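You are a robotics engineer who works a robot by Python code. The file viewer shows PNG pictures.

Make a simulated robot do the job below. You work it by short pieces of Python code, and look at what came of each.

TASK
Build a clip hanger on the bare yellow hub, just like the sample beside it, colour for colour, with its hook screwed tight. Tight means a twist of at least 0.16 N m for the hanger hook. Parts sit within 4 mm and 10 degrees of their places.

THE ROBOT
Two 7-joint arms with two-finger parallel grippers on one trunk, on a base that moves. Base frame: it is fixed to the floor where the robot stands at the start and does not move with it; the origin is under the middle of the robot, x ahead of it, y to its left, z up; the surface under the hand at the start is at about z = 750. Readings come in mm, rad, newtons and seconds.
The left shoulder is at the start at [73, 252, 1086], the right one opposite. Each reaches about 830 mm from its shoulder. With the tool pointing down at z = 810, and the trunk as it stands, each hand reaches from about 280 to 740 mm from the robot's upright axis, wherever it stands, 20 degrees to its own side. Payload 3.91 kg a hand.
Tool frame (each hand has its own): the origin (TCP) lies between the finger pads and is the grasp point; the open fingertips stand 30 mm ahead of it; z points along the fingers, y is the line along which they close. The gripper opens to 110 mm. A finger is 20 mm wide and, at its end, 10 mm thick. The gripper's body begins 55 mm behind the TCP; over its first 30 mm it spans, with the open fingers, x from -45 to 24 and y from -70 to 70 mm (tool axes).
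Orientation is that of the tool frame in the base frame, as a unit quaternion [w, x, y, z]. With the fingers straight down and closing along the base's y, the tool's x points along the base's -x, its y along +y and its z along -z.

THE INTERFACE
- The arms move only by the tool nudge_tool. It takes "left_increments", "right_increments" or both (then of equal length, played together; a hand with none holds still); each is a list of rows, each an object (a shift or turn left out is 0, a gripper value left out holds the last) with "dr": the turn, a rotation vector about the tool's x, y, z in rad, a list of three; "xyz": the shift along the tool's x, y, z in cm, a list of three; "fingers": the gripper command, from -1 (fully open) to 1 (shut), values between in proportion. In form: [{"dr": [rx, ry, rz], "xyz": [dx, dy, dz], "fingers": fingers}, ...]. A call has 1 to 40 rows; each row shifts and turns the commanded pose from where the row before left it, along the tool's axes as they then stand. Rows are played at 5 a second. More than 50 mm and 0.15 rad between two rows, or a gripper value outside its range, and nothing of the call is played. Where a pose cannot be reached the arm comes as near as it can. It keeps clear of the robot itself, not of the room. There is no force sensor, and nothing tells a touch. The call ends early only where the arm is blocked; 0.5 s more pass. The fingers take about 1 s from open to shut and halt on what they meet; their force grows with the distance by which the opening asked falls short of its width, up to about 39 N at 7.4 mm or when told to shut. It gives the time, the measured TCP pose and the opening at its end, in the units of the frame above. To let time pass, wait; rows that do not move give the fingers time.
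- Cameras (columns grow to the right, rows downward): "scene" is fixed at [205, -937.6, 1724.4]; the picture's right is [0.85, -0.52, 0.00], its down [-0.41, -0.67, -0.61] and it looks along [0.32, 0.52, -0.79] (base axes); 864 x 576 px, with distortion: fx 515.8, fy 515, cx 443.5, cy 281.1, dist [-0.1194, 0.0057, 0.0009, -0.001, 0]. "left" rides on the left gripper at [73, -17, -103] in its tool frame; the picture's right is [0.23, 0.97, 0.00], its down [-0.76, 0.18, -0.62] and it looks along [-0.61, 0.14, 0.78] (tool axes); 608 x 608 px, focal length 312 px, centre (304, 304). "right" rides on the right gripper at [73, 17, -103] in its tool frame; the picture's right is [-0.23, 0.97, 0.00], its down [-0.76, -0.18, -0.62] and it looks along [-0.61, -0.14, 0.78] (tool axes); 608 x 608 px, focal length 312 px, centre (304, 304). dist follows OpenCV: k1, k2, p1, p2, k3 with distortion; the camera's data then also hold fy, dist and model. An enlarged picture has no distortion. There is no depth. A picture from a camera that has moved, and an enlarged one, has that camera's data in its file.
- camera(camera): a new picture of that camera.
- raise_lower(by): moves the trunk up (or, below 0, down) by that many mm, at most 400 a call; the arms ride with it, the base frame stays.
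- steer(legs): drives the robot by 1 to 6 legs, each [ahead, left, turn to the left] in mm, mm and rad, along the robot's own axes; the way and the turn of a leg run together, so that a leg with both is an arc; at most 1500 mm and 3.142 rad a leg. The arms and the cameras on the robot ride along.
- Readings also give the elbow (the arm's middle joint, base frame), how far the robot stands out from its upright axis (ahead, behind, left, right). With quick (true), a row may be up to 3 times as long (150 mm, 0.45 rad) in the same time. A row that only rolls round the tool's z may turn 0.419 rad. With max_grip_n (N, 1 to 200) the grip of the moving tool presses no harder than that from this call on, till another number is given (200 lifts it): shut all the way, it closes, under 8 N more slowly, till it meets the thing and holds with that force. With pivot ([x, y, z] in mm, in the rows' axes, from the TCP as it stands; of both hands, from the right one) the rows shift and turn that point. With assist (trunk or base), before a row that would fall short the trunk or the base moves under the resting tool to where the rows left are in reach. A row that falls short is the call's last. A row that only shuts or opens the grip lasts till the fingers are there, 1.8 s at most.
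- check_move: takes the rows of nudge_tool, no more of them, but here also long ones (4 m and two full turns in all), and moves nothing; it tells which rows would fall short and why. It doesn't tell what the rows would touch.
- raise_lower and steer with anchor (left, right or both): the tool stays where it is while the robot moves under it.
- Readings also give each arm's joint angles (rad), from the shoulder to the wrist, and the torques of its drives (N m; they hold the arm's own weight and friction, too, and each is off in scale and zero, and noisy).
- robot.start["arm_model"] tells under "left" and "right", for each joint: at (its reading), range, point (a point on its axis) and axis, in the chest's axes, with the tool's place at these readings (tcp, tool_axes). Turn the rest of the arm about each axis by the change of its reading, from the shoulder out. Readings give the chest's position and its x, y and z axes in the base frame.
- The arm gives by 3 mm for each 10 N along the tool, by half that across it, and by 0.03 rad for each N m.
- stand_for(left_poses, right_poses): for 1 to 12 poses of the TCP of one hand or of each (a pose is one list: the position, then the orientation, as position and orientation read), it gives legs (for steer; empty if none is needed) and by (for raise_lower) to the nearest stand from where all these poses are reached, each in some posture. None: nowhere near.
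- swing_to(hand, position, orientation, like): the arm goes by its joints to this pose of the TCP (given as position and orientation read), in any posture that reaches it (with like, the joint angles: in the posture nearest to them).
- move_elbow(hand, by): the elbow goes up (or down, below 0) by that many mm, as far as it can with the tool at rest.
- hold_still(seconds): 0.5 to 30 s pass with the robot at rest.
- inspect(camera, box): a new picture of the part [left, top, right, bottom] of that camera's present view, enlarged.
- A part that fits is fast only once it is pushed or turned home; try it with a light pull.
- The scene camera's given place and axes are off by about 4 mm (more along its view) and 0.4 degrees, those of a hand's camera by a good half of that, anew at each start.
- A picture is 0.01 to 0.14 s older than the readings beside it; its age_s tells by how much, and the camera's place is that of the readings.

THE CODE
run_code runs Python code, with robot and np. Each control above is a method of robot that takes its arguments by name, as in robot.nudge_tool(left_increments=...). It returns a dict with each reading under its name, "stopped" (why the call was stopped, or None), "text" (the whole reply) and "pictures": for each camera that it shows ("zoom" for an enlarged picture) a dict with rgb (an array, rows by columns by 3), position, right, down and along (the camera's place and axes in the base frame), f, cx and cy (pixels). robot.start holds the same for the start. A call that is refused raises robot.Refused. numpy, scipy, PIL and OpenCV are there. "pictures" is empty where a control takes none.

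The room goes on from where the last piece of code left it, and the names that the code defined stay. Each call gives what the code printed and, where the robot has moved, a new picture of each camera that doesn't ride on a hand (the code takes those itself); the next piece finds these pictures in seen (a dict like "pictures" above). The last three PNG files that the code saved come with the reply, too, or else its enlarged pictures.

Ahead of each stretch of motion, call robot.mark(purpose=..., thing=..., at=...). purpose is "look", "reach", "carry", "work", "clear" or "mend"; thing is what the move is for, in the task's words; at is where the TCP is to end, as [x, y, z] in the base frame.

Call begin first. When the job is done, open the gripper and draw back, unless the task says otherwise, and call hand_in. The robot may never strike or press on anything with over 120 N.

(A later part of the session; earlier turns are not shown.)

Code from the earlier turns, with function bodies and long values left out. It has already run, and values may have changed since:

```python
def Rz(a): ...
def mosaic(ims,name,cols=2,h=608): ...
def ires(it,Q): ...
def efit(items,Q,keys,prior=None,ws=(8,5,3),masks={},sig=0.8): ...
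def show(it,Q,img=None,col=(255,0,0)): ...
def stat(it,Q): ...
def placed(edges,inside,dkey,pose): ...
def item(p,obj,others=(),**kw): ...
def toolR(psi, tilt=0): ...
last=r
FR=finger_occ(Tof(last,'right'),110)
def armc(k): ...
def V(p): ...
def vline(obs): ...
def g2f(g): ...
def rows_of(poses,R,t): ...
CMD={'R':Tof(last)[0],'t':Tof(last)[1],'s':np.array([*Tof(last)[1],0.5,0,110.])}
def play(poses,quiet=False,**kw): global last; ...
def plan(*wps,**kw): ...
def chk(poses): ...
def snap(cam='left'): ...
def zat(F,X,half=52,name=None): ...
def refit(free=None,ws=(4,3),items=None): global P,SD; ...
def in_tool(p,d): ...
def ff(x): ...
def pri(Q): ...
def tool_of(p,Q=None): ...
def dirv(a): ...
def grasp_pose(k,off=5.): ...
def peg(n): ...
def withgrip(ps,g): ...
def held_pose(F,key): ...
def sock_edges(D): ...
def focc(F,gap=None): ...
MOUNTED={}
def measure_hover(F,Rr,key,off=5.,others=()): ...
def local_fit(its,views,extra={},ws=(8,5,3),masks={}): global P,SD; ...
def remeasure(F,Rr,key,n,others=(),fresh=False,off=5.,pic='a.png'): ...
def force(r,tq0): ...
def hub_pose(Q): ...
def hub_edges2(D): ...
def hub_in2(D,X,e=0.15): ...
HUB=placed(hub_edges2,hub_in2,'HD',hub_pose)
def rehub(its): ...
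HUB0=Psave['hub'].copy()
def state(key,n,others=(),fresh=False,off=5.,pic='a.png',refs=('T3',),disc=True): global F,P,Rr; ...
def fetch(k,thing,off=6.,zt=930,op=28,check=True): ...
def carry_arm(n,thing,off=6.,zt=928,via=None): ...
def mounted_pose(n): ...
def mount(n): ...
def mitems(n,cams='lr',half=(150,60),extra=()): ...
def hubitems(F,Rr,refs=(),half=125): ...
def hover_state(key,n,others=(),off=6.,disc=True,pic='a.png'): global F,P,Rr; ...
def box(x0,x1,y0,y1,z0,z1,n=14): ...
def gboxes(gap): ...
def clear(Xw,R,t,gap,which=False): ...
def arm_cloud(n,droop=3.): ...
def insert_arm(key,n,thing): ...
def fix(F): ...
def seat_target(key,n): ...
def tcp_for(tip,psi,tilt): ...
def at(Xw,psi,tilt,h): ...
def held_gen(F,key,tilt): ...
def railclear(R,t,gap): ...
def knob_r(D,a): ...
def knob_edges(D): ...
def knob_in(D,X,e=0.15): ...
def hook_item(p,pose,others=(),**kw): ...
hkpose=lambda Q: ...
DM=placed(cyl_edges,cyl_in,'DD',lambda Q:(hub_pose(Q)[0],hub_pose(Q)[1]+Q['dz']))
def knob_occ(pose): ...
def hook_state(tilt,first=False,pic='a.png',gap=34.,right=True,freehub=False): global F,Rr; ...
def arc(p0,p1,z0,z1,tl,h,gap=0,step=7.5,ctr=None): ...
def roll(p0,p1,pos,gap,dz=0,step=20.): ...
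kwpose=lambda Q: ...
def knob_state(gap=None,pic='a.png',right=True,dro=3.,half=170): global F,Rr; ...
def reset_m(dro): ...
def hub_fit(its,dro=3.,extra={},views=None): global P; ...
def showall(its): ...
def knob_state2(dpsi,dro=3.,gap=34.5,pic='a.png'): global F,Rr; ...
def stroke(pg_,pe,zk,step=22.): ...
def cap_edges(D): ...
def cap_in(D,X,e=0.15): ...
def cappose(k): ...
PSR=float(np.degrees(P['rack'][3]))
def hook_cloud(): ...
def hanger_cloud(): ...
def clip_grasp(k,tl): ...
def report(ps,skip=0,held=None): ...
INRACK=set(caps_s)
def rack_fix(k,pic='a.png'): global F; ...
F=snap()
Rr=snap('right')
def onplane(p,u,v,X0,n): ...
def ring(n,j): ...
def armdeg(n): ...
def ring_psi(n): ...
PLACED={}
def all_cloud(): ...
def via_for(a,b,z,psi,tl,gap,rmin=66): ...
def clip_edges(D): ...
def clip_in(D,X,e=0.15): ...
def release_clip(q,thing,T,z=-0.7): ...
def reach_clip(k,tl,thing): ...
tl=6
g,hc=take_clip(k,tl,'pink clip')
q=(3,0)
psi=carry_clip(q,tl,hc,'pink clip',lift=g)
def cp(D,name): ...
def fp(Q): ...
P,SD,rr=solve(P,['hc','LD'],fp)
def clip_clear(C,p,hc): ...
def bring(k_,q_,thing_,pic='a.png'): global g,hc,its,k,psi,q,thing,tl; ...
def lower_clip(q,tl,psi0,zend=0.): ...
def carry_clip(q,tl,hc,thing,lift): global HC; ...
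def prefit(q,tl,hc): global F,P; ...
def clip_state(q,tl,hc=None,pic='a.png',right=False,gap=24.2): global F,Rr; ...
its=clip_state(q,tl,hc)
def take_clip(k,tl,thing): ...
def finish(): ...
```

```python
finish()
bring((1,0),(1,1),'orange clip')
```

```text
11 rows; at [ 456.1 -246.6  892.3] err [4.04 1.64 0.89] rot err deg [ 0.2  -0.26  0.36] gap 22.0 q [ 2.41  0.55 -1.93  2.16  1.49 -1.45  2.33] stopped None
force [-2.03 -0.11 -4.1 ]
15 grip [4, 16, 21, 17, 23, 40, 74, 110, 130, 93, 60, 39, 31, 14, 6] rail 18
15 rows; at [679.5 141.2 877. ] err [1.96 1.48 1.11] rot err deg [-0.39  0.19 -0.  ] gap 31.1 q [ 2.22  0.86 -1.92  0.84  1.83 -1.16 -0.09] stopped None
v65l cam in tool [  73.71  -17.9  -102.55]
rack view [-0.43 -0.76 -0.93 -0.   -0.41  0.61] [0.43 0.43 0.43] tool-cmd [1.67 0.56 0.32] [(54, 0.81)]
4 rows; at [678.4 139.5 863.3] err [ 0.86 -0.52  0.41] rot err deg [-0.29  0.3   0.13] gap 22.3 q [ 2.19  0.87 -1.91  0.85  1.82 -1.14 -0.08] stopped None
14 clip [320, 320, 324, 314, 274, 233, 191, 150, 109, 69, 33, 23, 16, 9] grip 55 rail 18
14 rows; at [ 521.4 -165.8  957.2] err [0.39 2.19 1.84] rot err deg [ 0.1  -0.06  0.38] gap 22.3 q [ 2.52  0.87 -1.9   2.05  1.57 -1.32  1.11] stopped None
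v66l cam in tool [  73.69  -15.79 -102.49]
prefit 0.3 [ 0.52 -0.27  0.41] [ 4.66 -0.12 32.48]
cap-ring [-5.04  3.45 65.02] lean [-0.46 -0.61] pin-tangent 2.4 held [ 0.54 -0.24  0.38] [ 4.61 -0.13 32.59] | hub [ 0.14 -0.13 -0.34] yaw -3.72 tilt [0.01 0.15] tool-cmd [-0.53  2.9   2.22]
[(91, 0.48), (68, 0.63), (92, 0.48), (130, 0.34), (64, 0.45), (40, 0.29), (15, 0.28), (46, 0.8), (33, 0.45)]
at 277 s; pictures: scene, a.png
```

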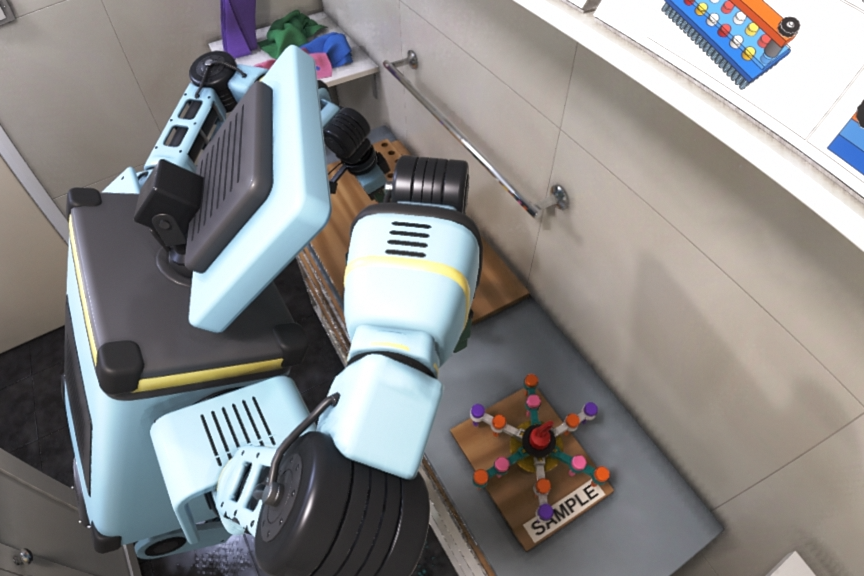

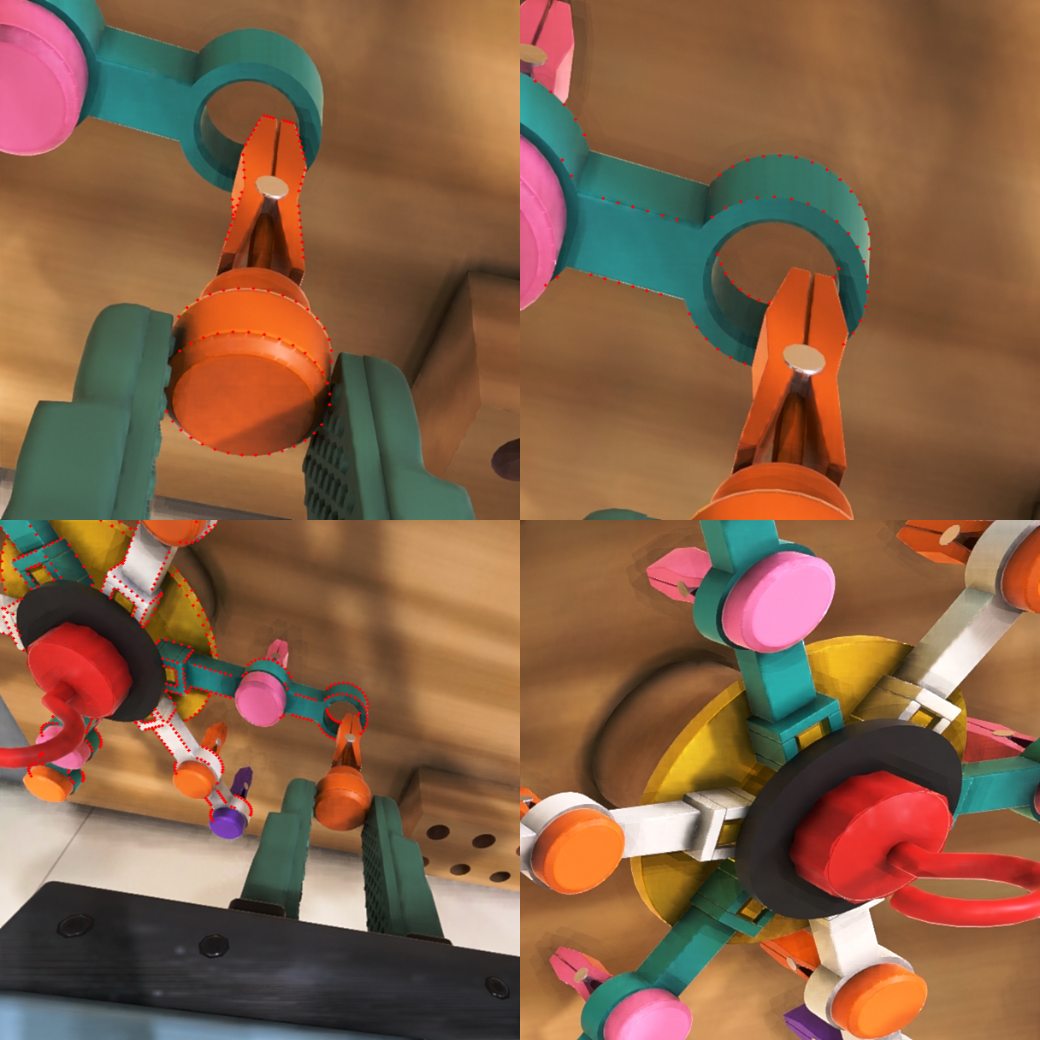

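```python
tq0,T,f=lower_clip(q,tl,psi,zend=-0.8)
assert abs(last['left_position'][2]-CMD['t'][2])<4.8 and f[2]>-12
release_clip(q,thing,T,z=-0.8)
HC=hanger_cloud(); s=CMD['s']; end=(455,-245,1075)
ps=plan(((s[0],s[1],930,s[3],s[4],31),16,20),((490,-195,1010,0,7,80),45,42),((*end,0,0,110),0,42))
C=all_cloud(); gc=[round(clear(C,toolR(p[3],p[4]),p[:3],p[5])) for p in ps]; print(gc); assert min(gc[2:])>10
assert chk(ps)['text'].startswith('every')
robot.mark(purpose='clear',thing='clip hanger',at=[float(x) for x in end])
r=play(ps)
F=snap(); Rr=snap('right'); Rr['vid']='vr'; P['vr']=np.zeros(6)
zA=zat(F,HUB0[:3]+[0,0,10],170); zB=zat(Rr,HUB0[:3]+[0,0,10],110); zS=zat(Rr,[511,-758,860],110)
mosaic([F['rgb'],zA['rgb'],zB['rgb'],zS['rgb']],'a.png',h=760)
```

```text
8 rows; at [ 526.9 -170.6  892.3] err [ 1.25 -2.28  0.53] rot err deg [ 0.33 -0.09  0.16] gap 22.3 q [ 2.42  0.84 -1.99  2.04  1.43 -1.2   1.12] stopped None
force [-2.56 -1.56 -2.58]
[5, 24, 53, 46, 60, 86, 106, 114]
every row is in reach
8 rows; at [ 456.  -245.4 1072.4] err [ 1.  -0.4 -2.6] rot err deg [ 0.   -0.11  0.23] gap 109.5 q [ 2.68  0.64 -1.73  1.92  2.07 -1.6   1.25] stopped None
v67l cam in tool [  73.37  -17.91 -101.75]
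at 281 s; pictures: scene, a.png
```

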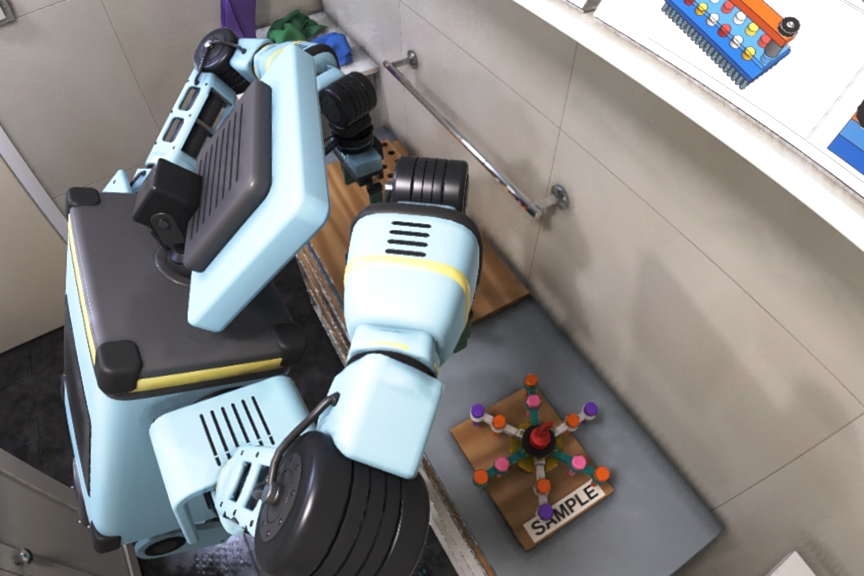

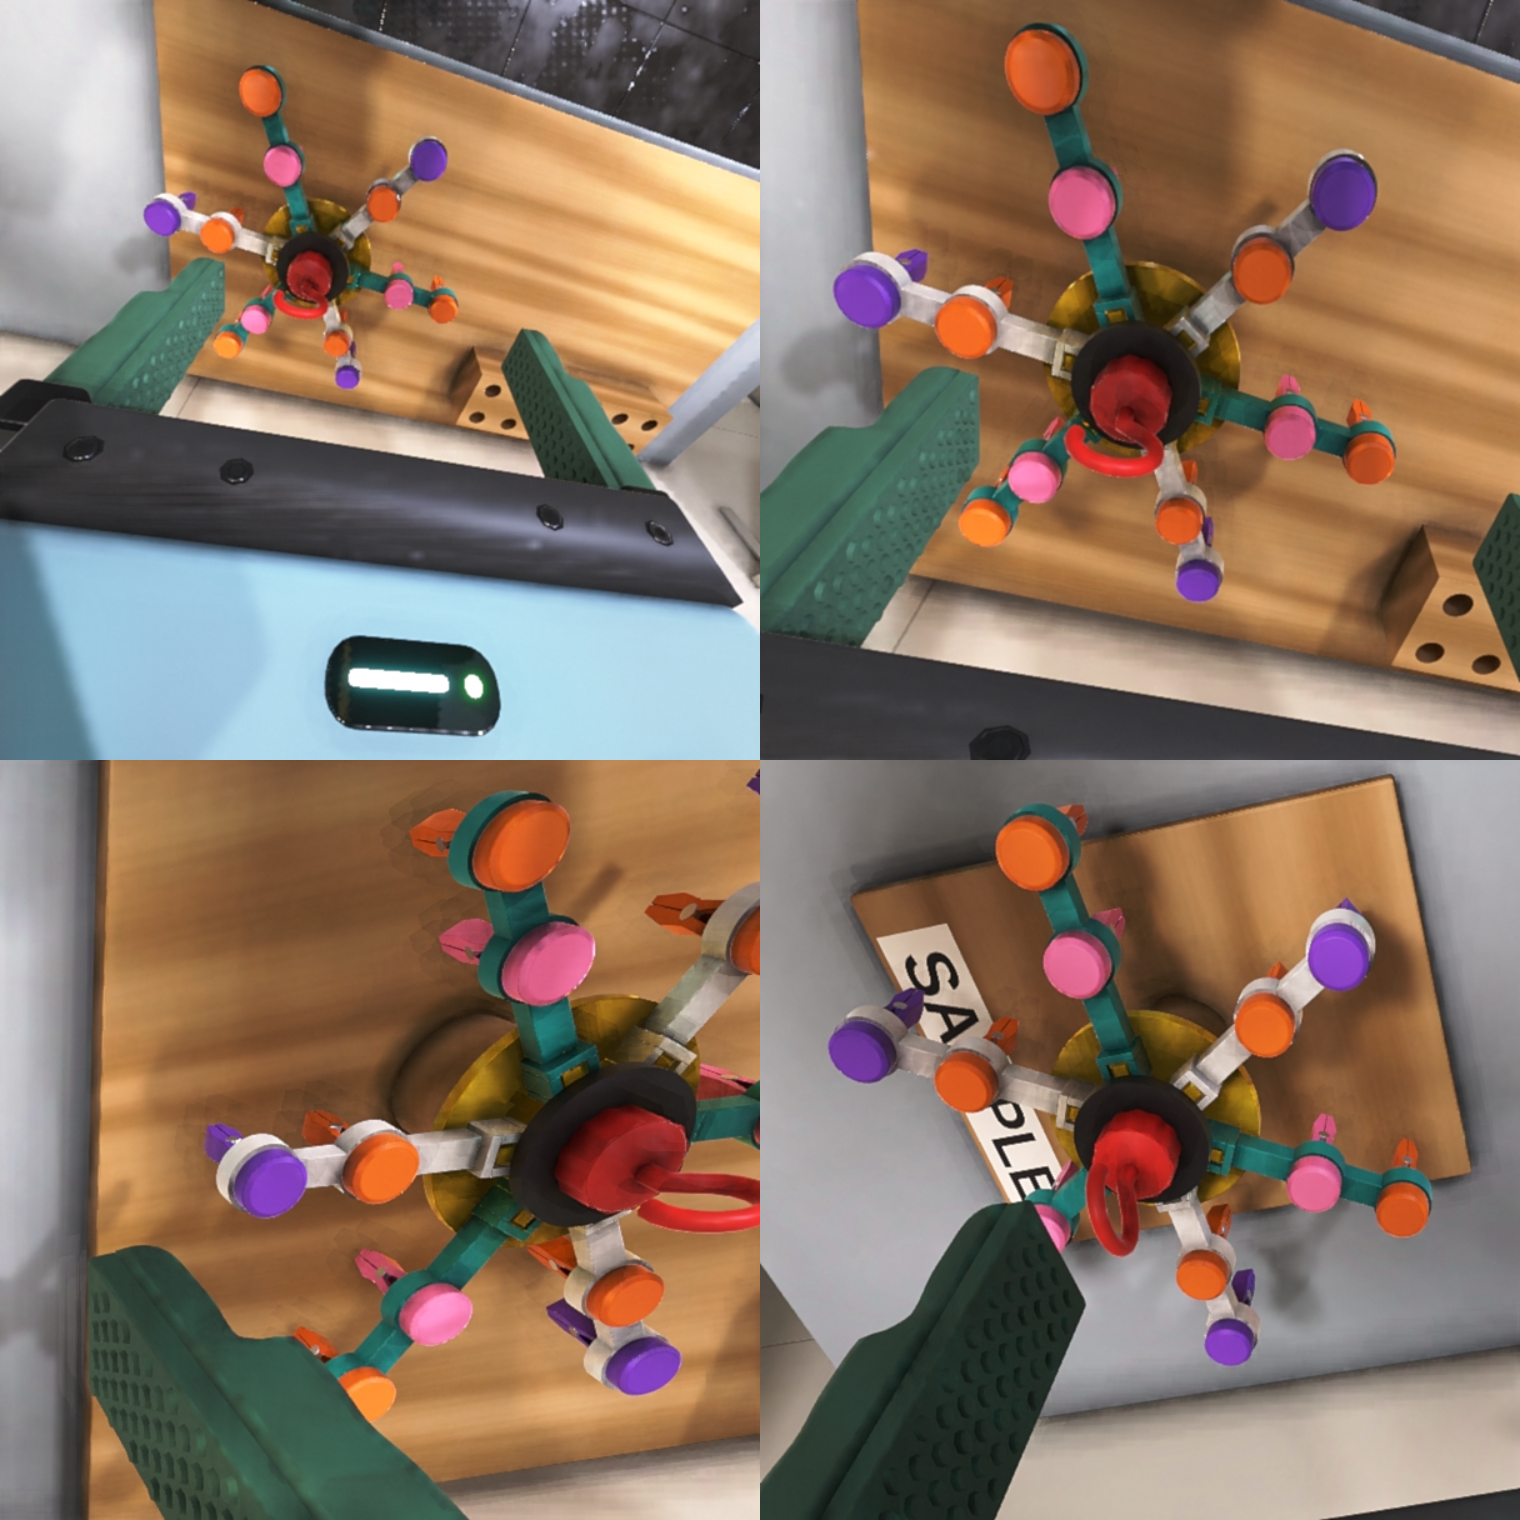

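```python
FO=focc(F,111); KO=knob_occ(kwpose); mo=[m[1] for m in MOUNTED.values()]
def cpose(p_):
    def f(Q):
        R,t=mounted_pose(p_[0])(Q); c=Q['k%d%d'%p_]
        return R@Rz(np.pi/2+c[3]),t+R@(np.array([(46,88)[p_[1]],0,11.75])+c[:3])
    return f
for p_ in PLACED: P['k%d%d'%p_]=np.zeros(4)
CLS={p_:placed(clip_edges,clip_in,'LD',cpose(p_)) for p_ in PLACED}; co=[c[1] for c in CLS.values()]
its=[]
for Fx,o,h in ((F,FO,75),(Rr,FR,55)):
    for n in range(6):
        z=zat(Fx,(ring(n,0)+ring(n,1))/2-[0,0,8],h); own=[CLS[n,0][1],CLS[n,1][1]]
        its.append(item(z,MOUNTED[n],[o,KO,DM[1]]+own,ws=1.3,name=('arm',n)))
        for j in (0,1): its.append(item(z,CLS[n,j],[o,KO,DM[1],MOUNTED[n][1],CLS[n,1-j][1]],ws=1.3,name=('clip',n,j)))
    z=zat(Fx,HUB0[:3]+[0,0,40],62)
    its+=[item(z,HUB,[o,KO,DM[1]]+mo+co,name='hub'),item(z,DM,[o,KO],name='disc'),hook_item(z,kwpose,[o],name='hook',ws=1.3)]
P['kw'][2]=np.radians(-1527.3)+P['hub'][3]-HUB0[3]
ex={'hub':(P['hub'].copy(),np.array([.3,.3,.2,.05])),'ht':(np.zeros(2),np.array([.01,.01]))}
local_fit([i for i in its if i['name'][0]=='arm' or i['name']=='hub'],[F['vid'],'vr'],ex,ws=(10,6,3))
ex={'k%d%d'%p_:(np.zeros(4),np.array([1,1,3,.2])) for p_ in PLACED}; ex['kw']=(P['kw'].copy(),np.array([.02,.02,.3,1,1,3])); ex['dz']=(P['dz'].copy(),np.array([1,1,1]))
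for k_,v in ex.items():
    sel=[i for i in its if (k_[0]=='k' and k_!='kw' and i['name']==('clip',int(k_[1]),int(k_[2]))) or (k_=='kw' and i['name']=='hook') or (k_=='dz' and i['name']=='disc')]
    local_fit(sel,[],{k_:v},ws=(7,5,3))
    if k_ not in('kw','dz'): print(k_,PLACED[int(k_[1]),int(k_[2])],P[k_][:3],'yaw %.1f +- %.1f'%(np.degrees(P[k_][3]),np.degrees(SD[k_][3])),[stat(i,P)[::2] for i in sel])
print('hub',P['hub'][:3]-HUB0[:3],np.degrees(P['hub'][3]-HUB0[3]),np.degrees(P['ht']),'disc',P['dz'],'knob',P['kw'][3:],'hook against hub',np.degrees(P['kw'][2]-(P['hub'][3]-HUB0[3]))-0.45,'(was -1527.3)')
mosaic([showall(its[3*n:3*n+3]) for n in range(6)],'a.png',cols=3,h=500)
```

```text
k21 purple clip [-0.48  1.26  3.12] yaw 1.6 +- 11.4 [(53, 0.17), (0, None)]
k30 pink clip [-0.55  0.04  0.09] yaw 1.4 +- 0.5 [(69, 1.0), (92, 0.54)]
k40 orange clip [ 0.55 -0.26  0.22] yaw -1.8 +- 0.4 [(95, 0.55), (100, 0.44)]
k41 purple clip [-0.55  0.18  0.18] yaw -1.2 +- 0.5 [(99, 0.74), (99, 0.41)]
k50 pink clip [-0.74  0.26  0.18] yaw -1.1 +- 0.5 [(89, 0.37), (101, 0.57)]
k31 orange clip [-0.51 -0.33 -0.29] yaw -1.6 +- 0.7 [(69, 0.93), (91, 0.71)]
k51 orange clip [-0.82  0.22  0.12] yaw -0.3 +- 0.5 [(80, 0.43), (73, 0.27)]
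k00 orange clip [ 1.01  0.07 -0.23] yaw 0.2 +- 0.4 [(78, 0.58), (97, 0.48)]
k01 purple clip [-0.26  0.47 -0.03] yaw 1.2 +- 0.4 [(83, 0.63), (96, 0.46)]
k10 pink clip [-0.64  0.13 -0.41] yaw -0.1 +- 0.4 [(80, 0.62), (35, 0.2)]
k20 orange clip [-0.67 -0.13  0.63] yaw 5.4 +- 0.7 [(56, 0.35), (55, 0.45)]
k11 orange clip [-0.6   0.11 -0.26] yaw -0.3 +- 0.8 [(91, 0.36), (0, None)]
hub [ 0.13 -0.14 -0.35] -4.412430757813261 [-0.29  0.07] disc [-0.41  0.59 18.29] knob [  0.05  -0.27 -15.02] hook against hub -1527.4816721066893 (was -1527.3)
at 281 s; pictures: a.png
```

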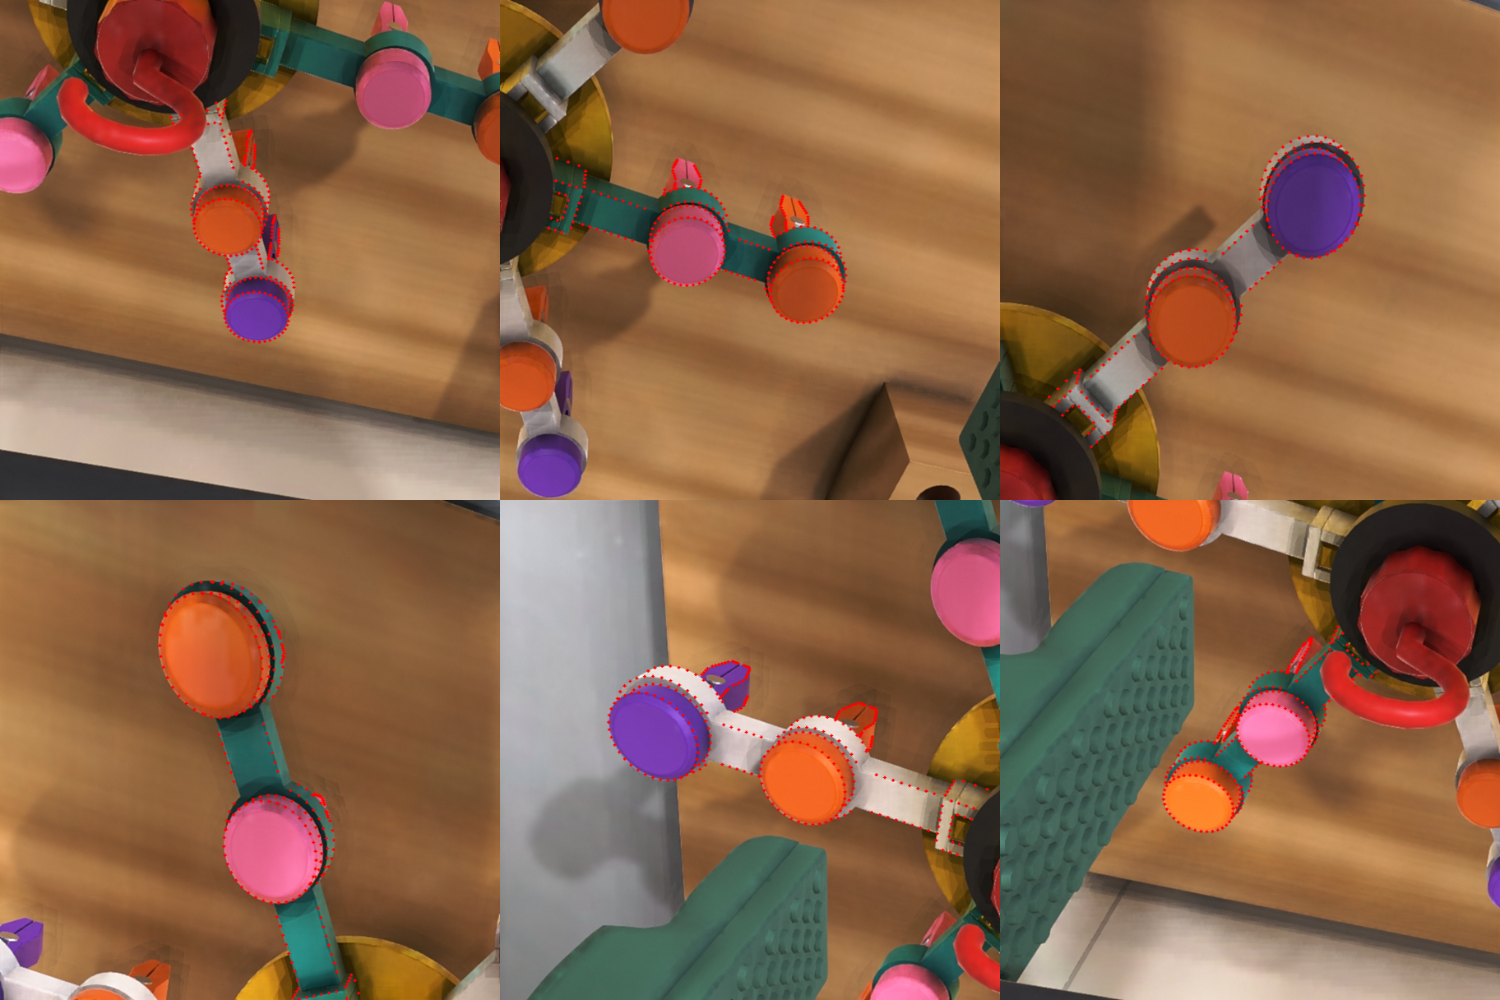

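```python
from PIL import Image
r=robot.camera(camera="scene"); Image.fromarray(r["pictures"]["scene"]["rgb"]).save("fin_scene.png")
r=robot.camera(camera="left"); Image.fromarray(r["pictures"]["left"]["rgb"]).save("fin_left.png")
r=robot.camera(camera="right"); Image.fromarray(r["pictures"]["right"]["rgb"]).save("fin_right.png")
print(r["text"][:1500])
```

```text
taken
at 281 s; pictures: fin_scene.png, fin_left.png, fin_right.png
```

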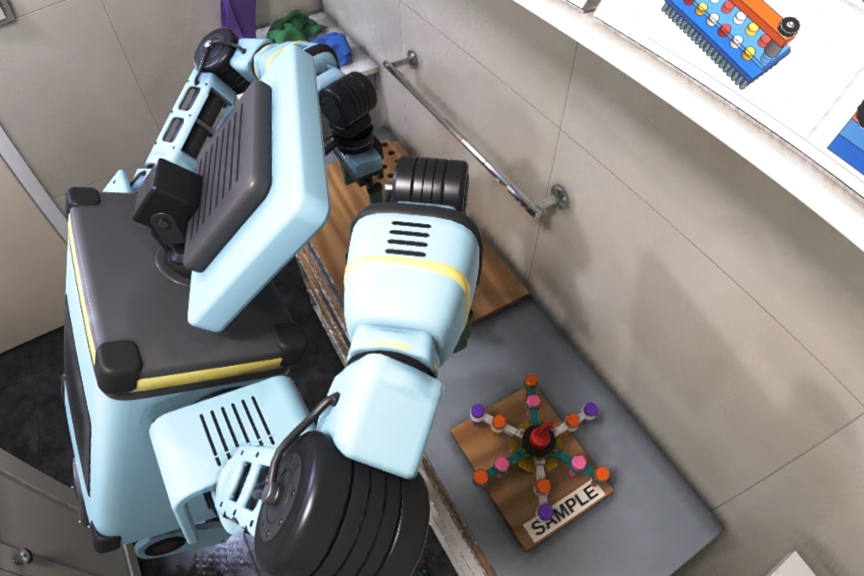

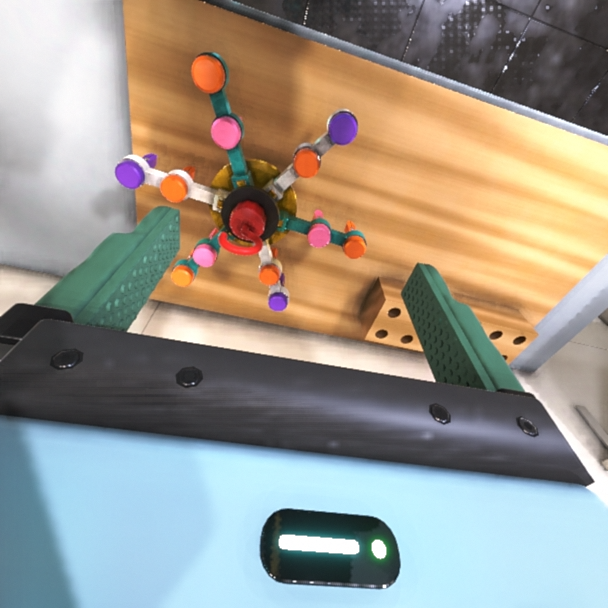

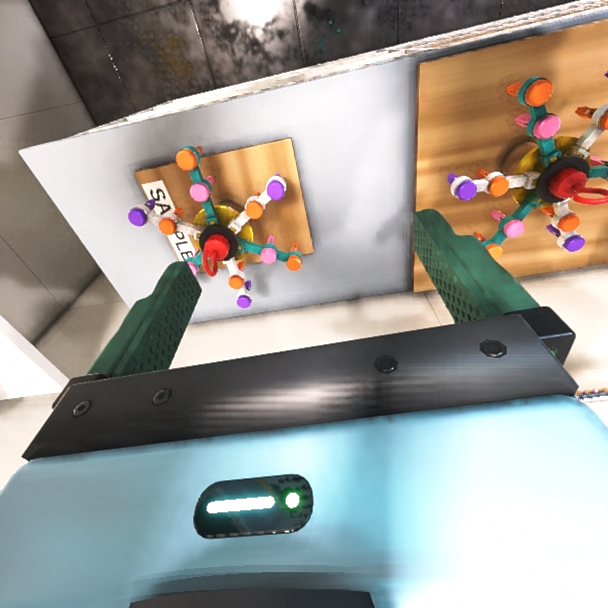

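```python
r=robot.inspect(camera="left", box=[100,40,390,330]); Image.fromarray(r["pictures"]["zoom"]["rgb"]).save("z1.png")
r=robot.inspect(camera="left", box=[290,85,380,190]); Image.fromarray(r["pictures"]["zoom"]["rgb"]).save("z2.png")
r=robot.inspect(camera="right", box=[115,130,315,330]); Image.fromarray(r["pictures"]["zoom"]["rgb"]).save("z3.png")
```

```text
at 281 s; pictures: z1.png, z2.png, z3.png
```

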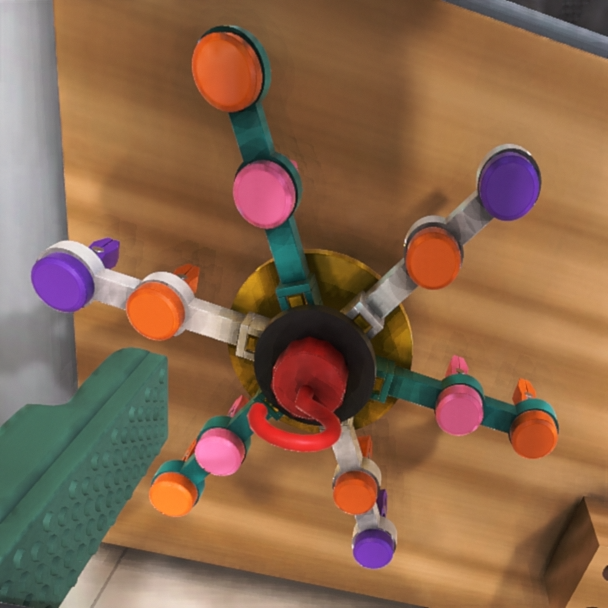

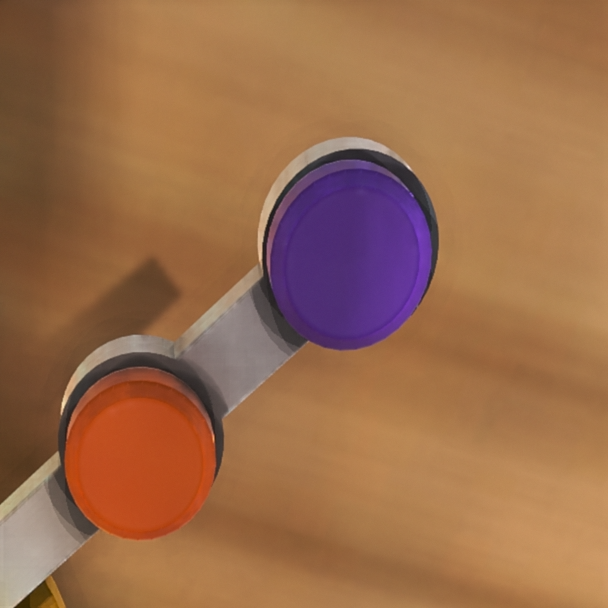

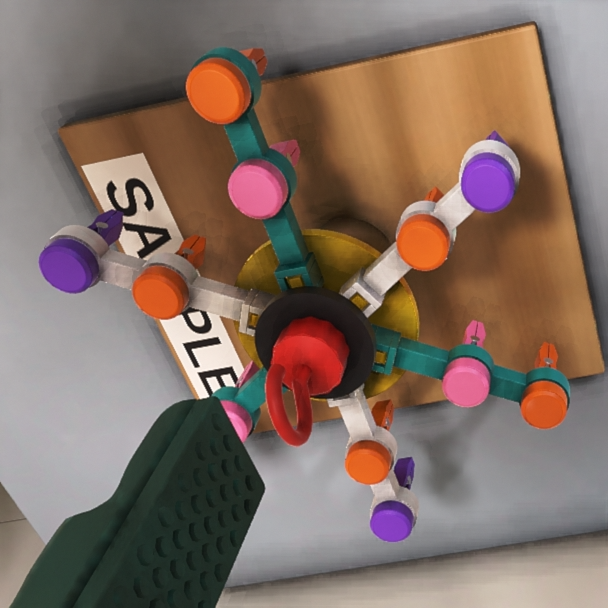

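Request:
hand_in()

```text
Handed in.
```

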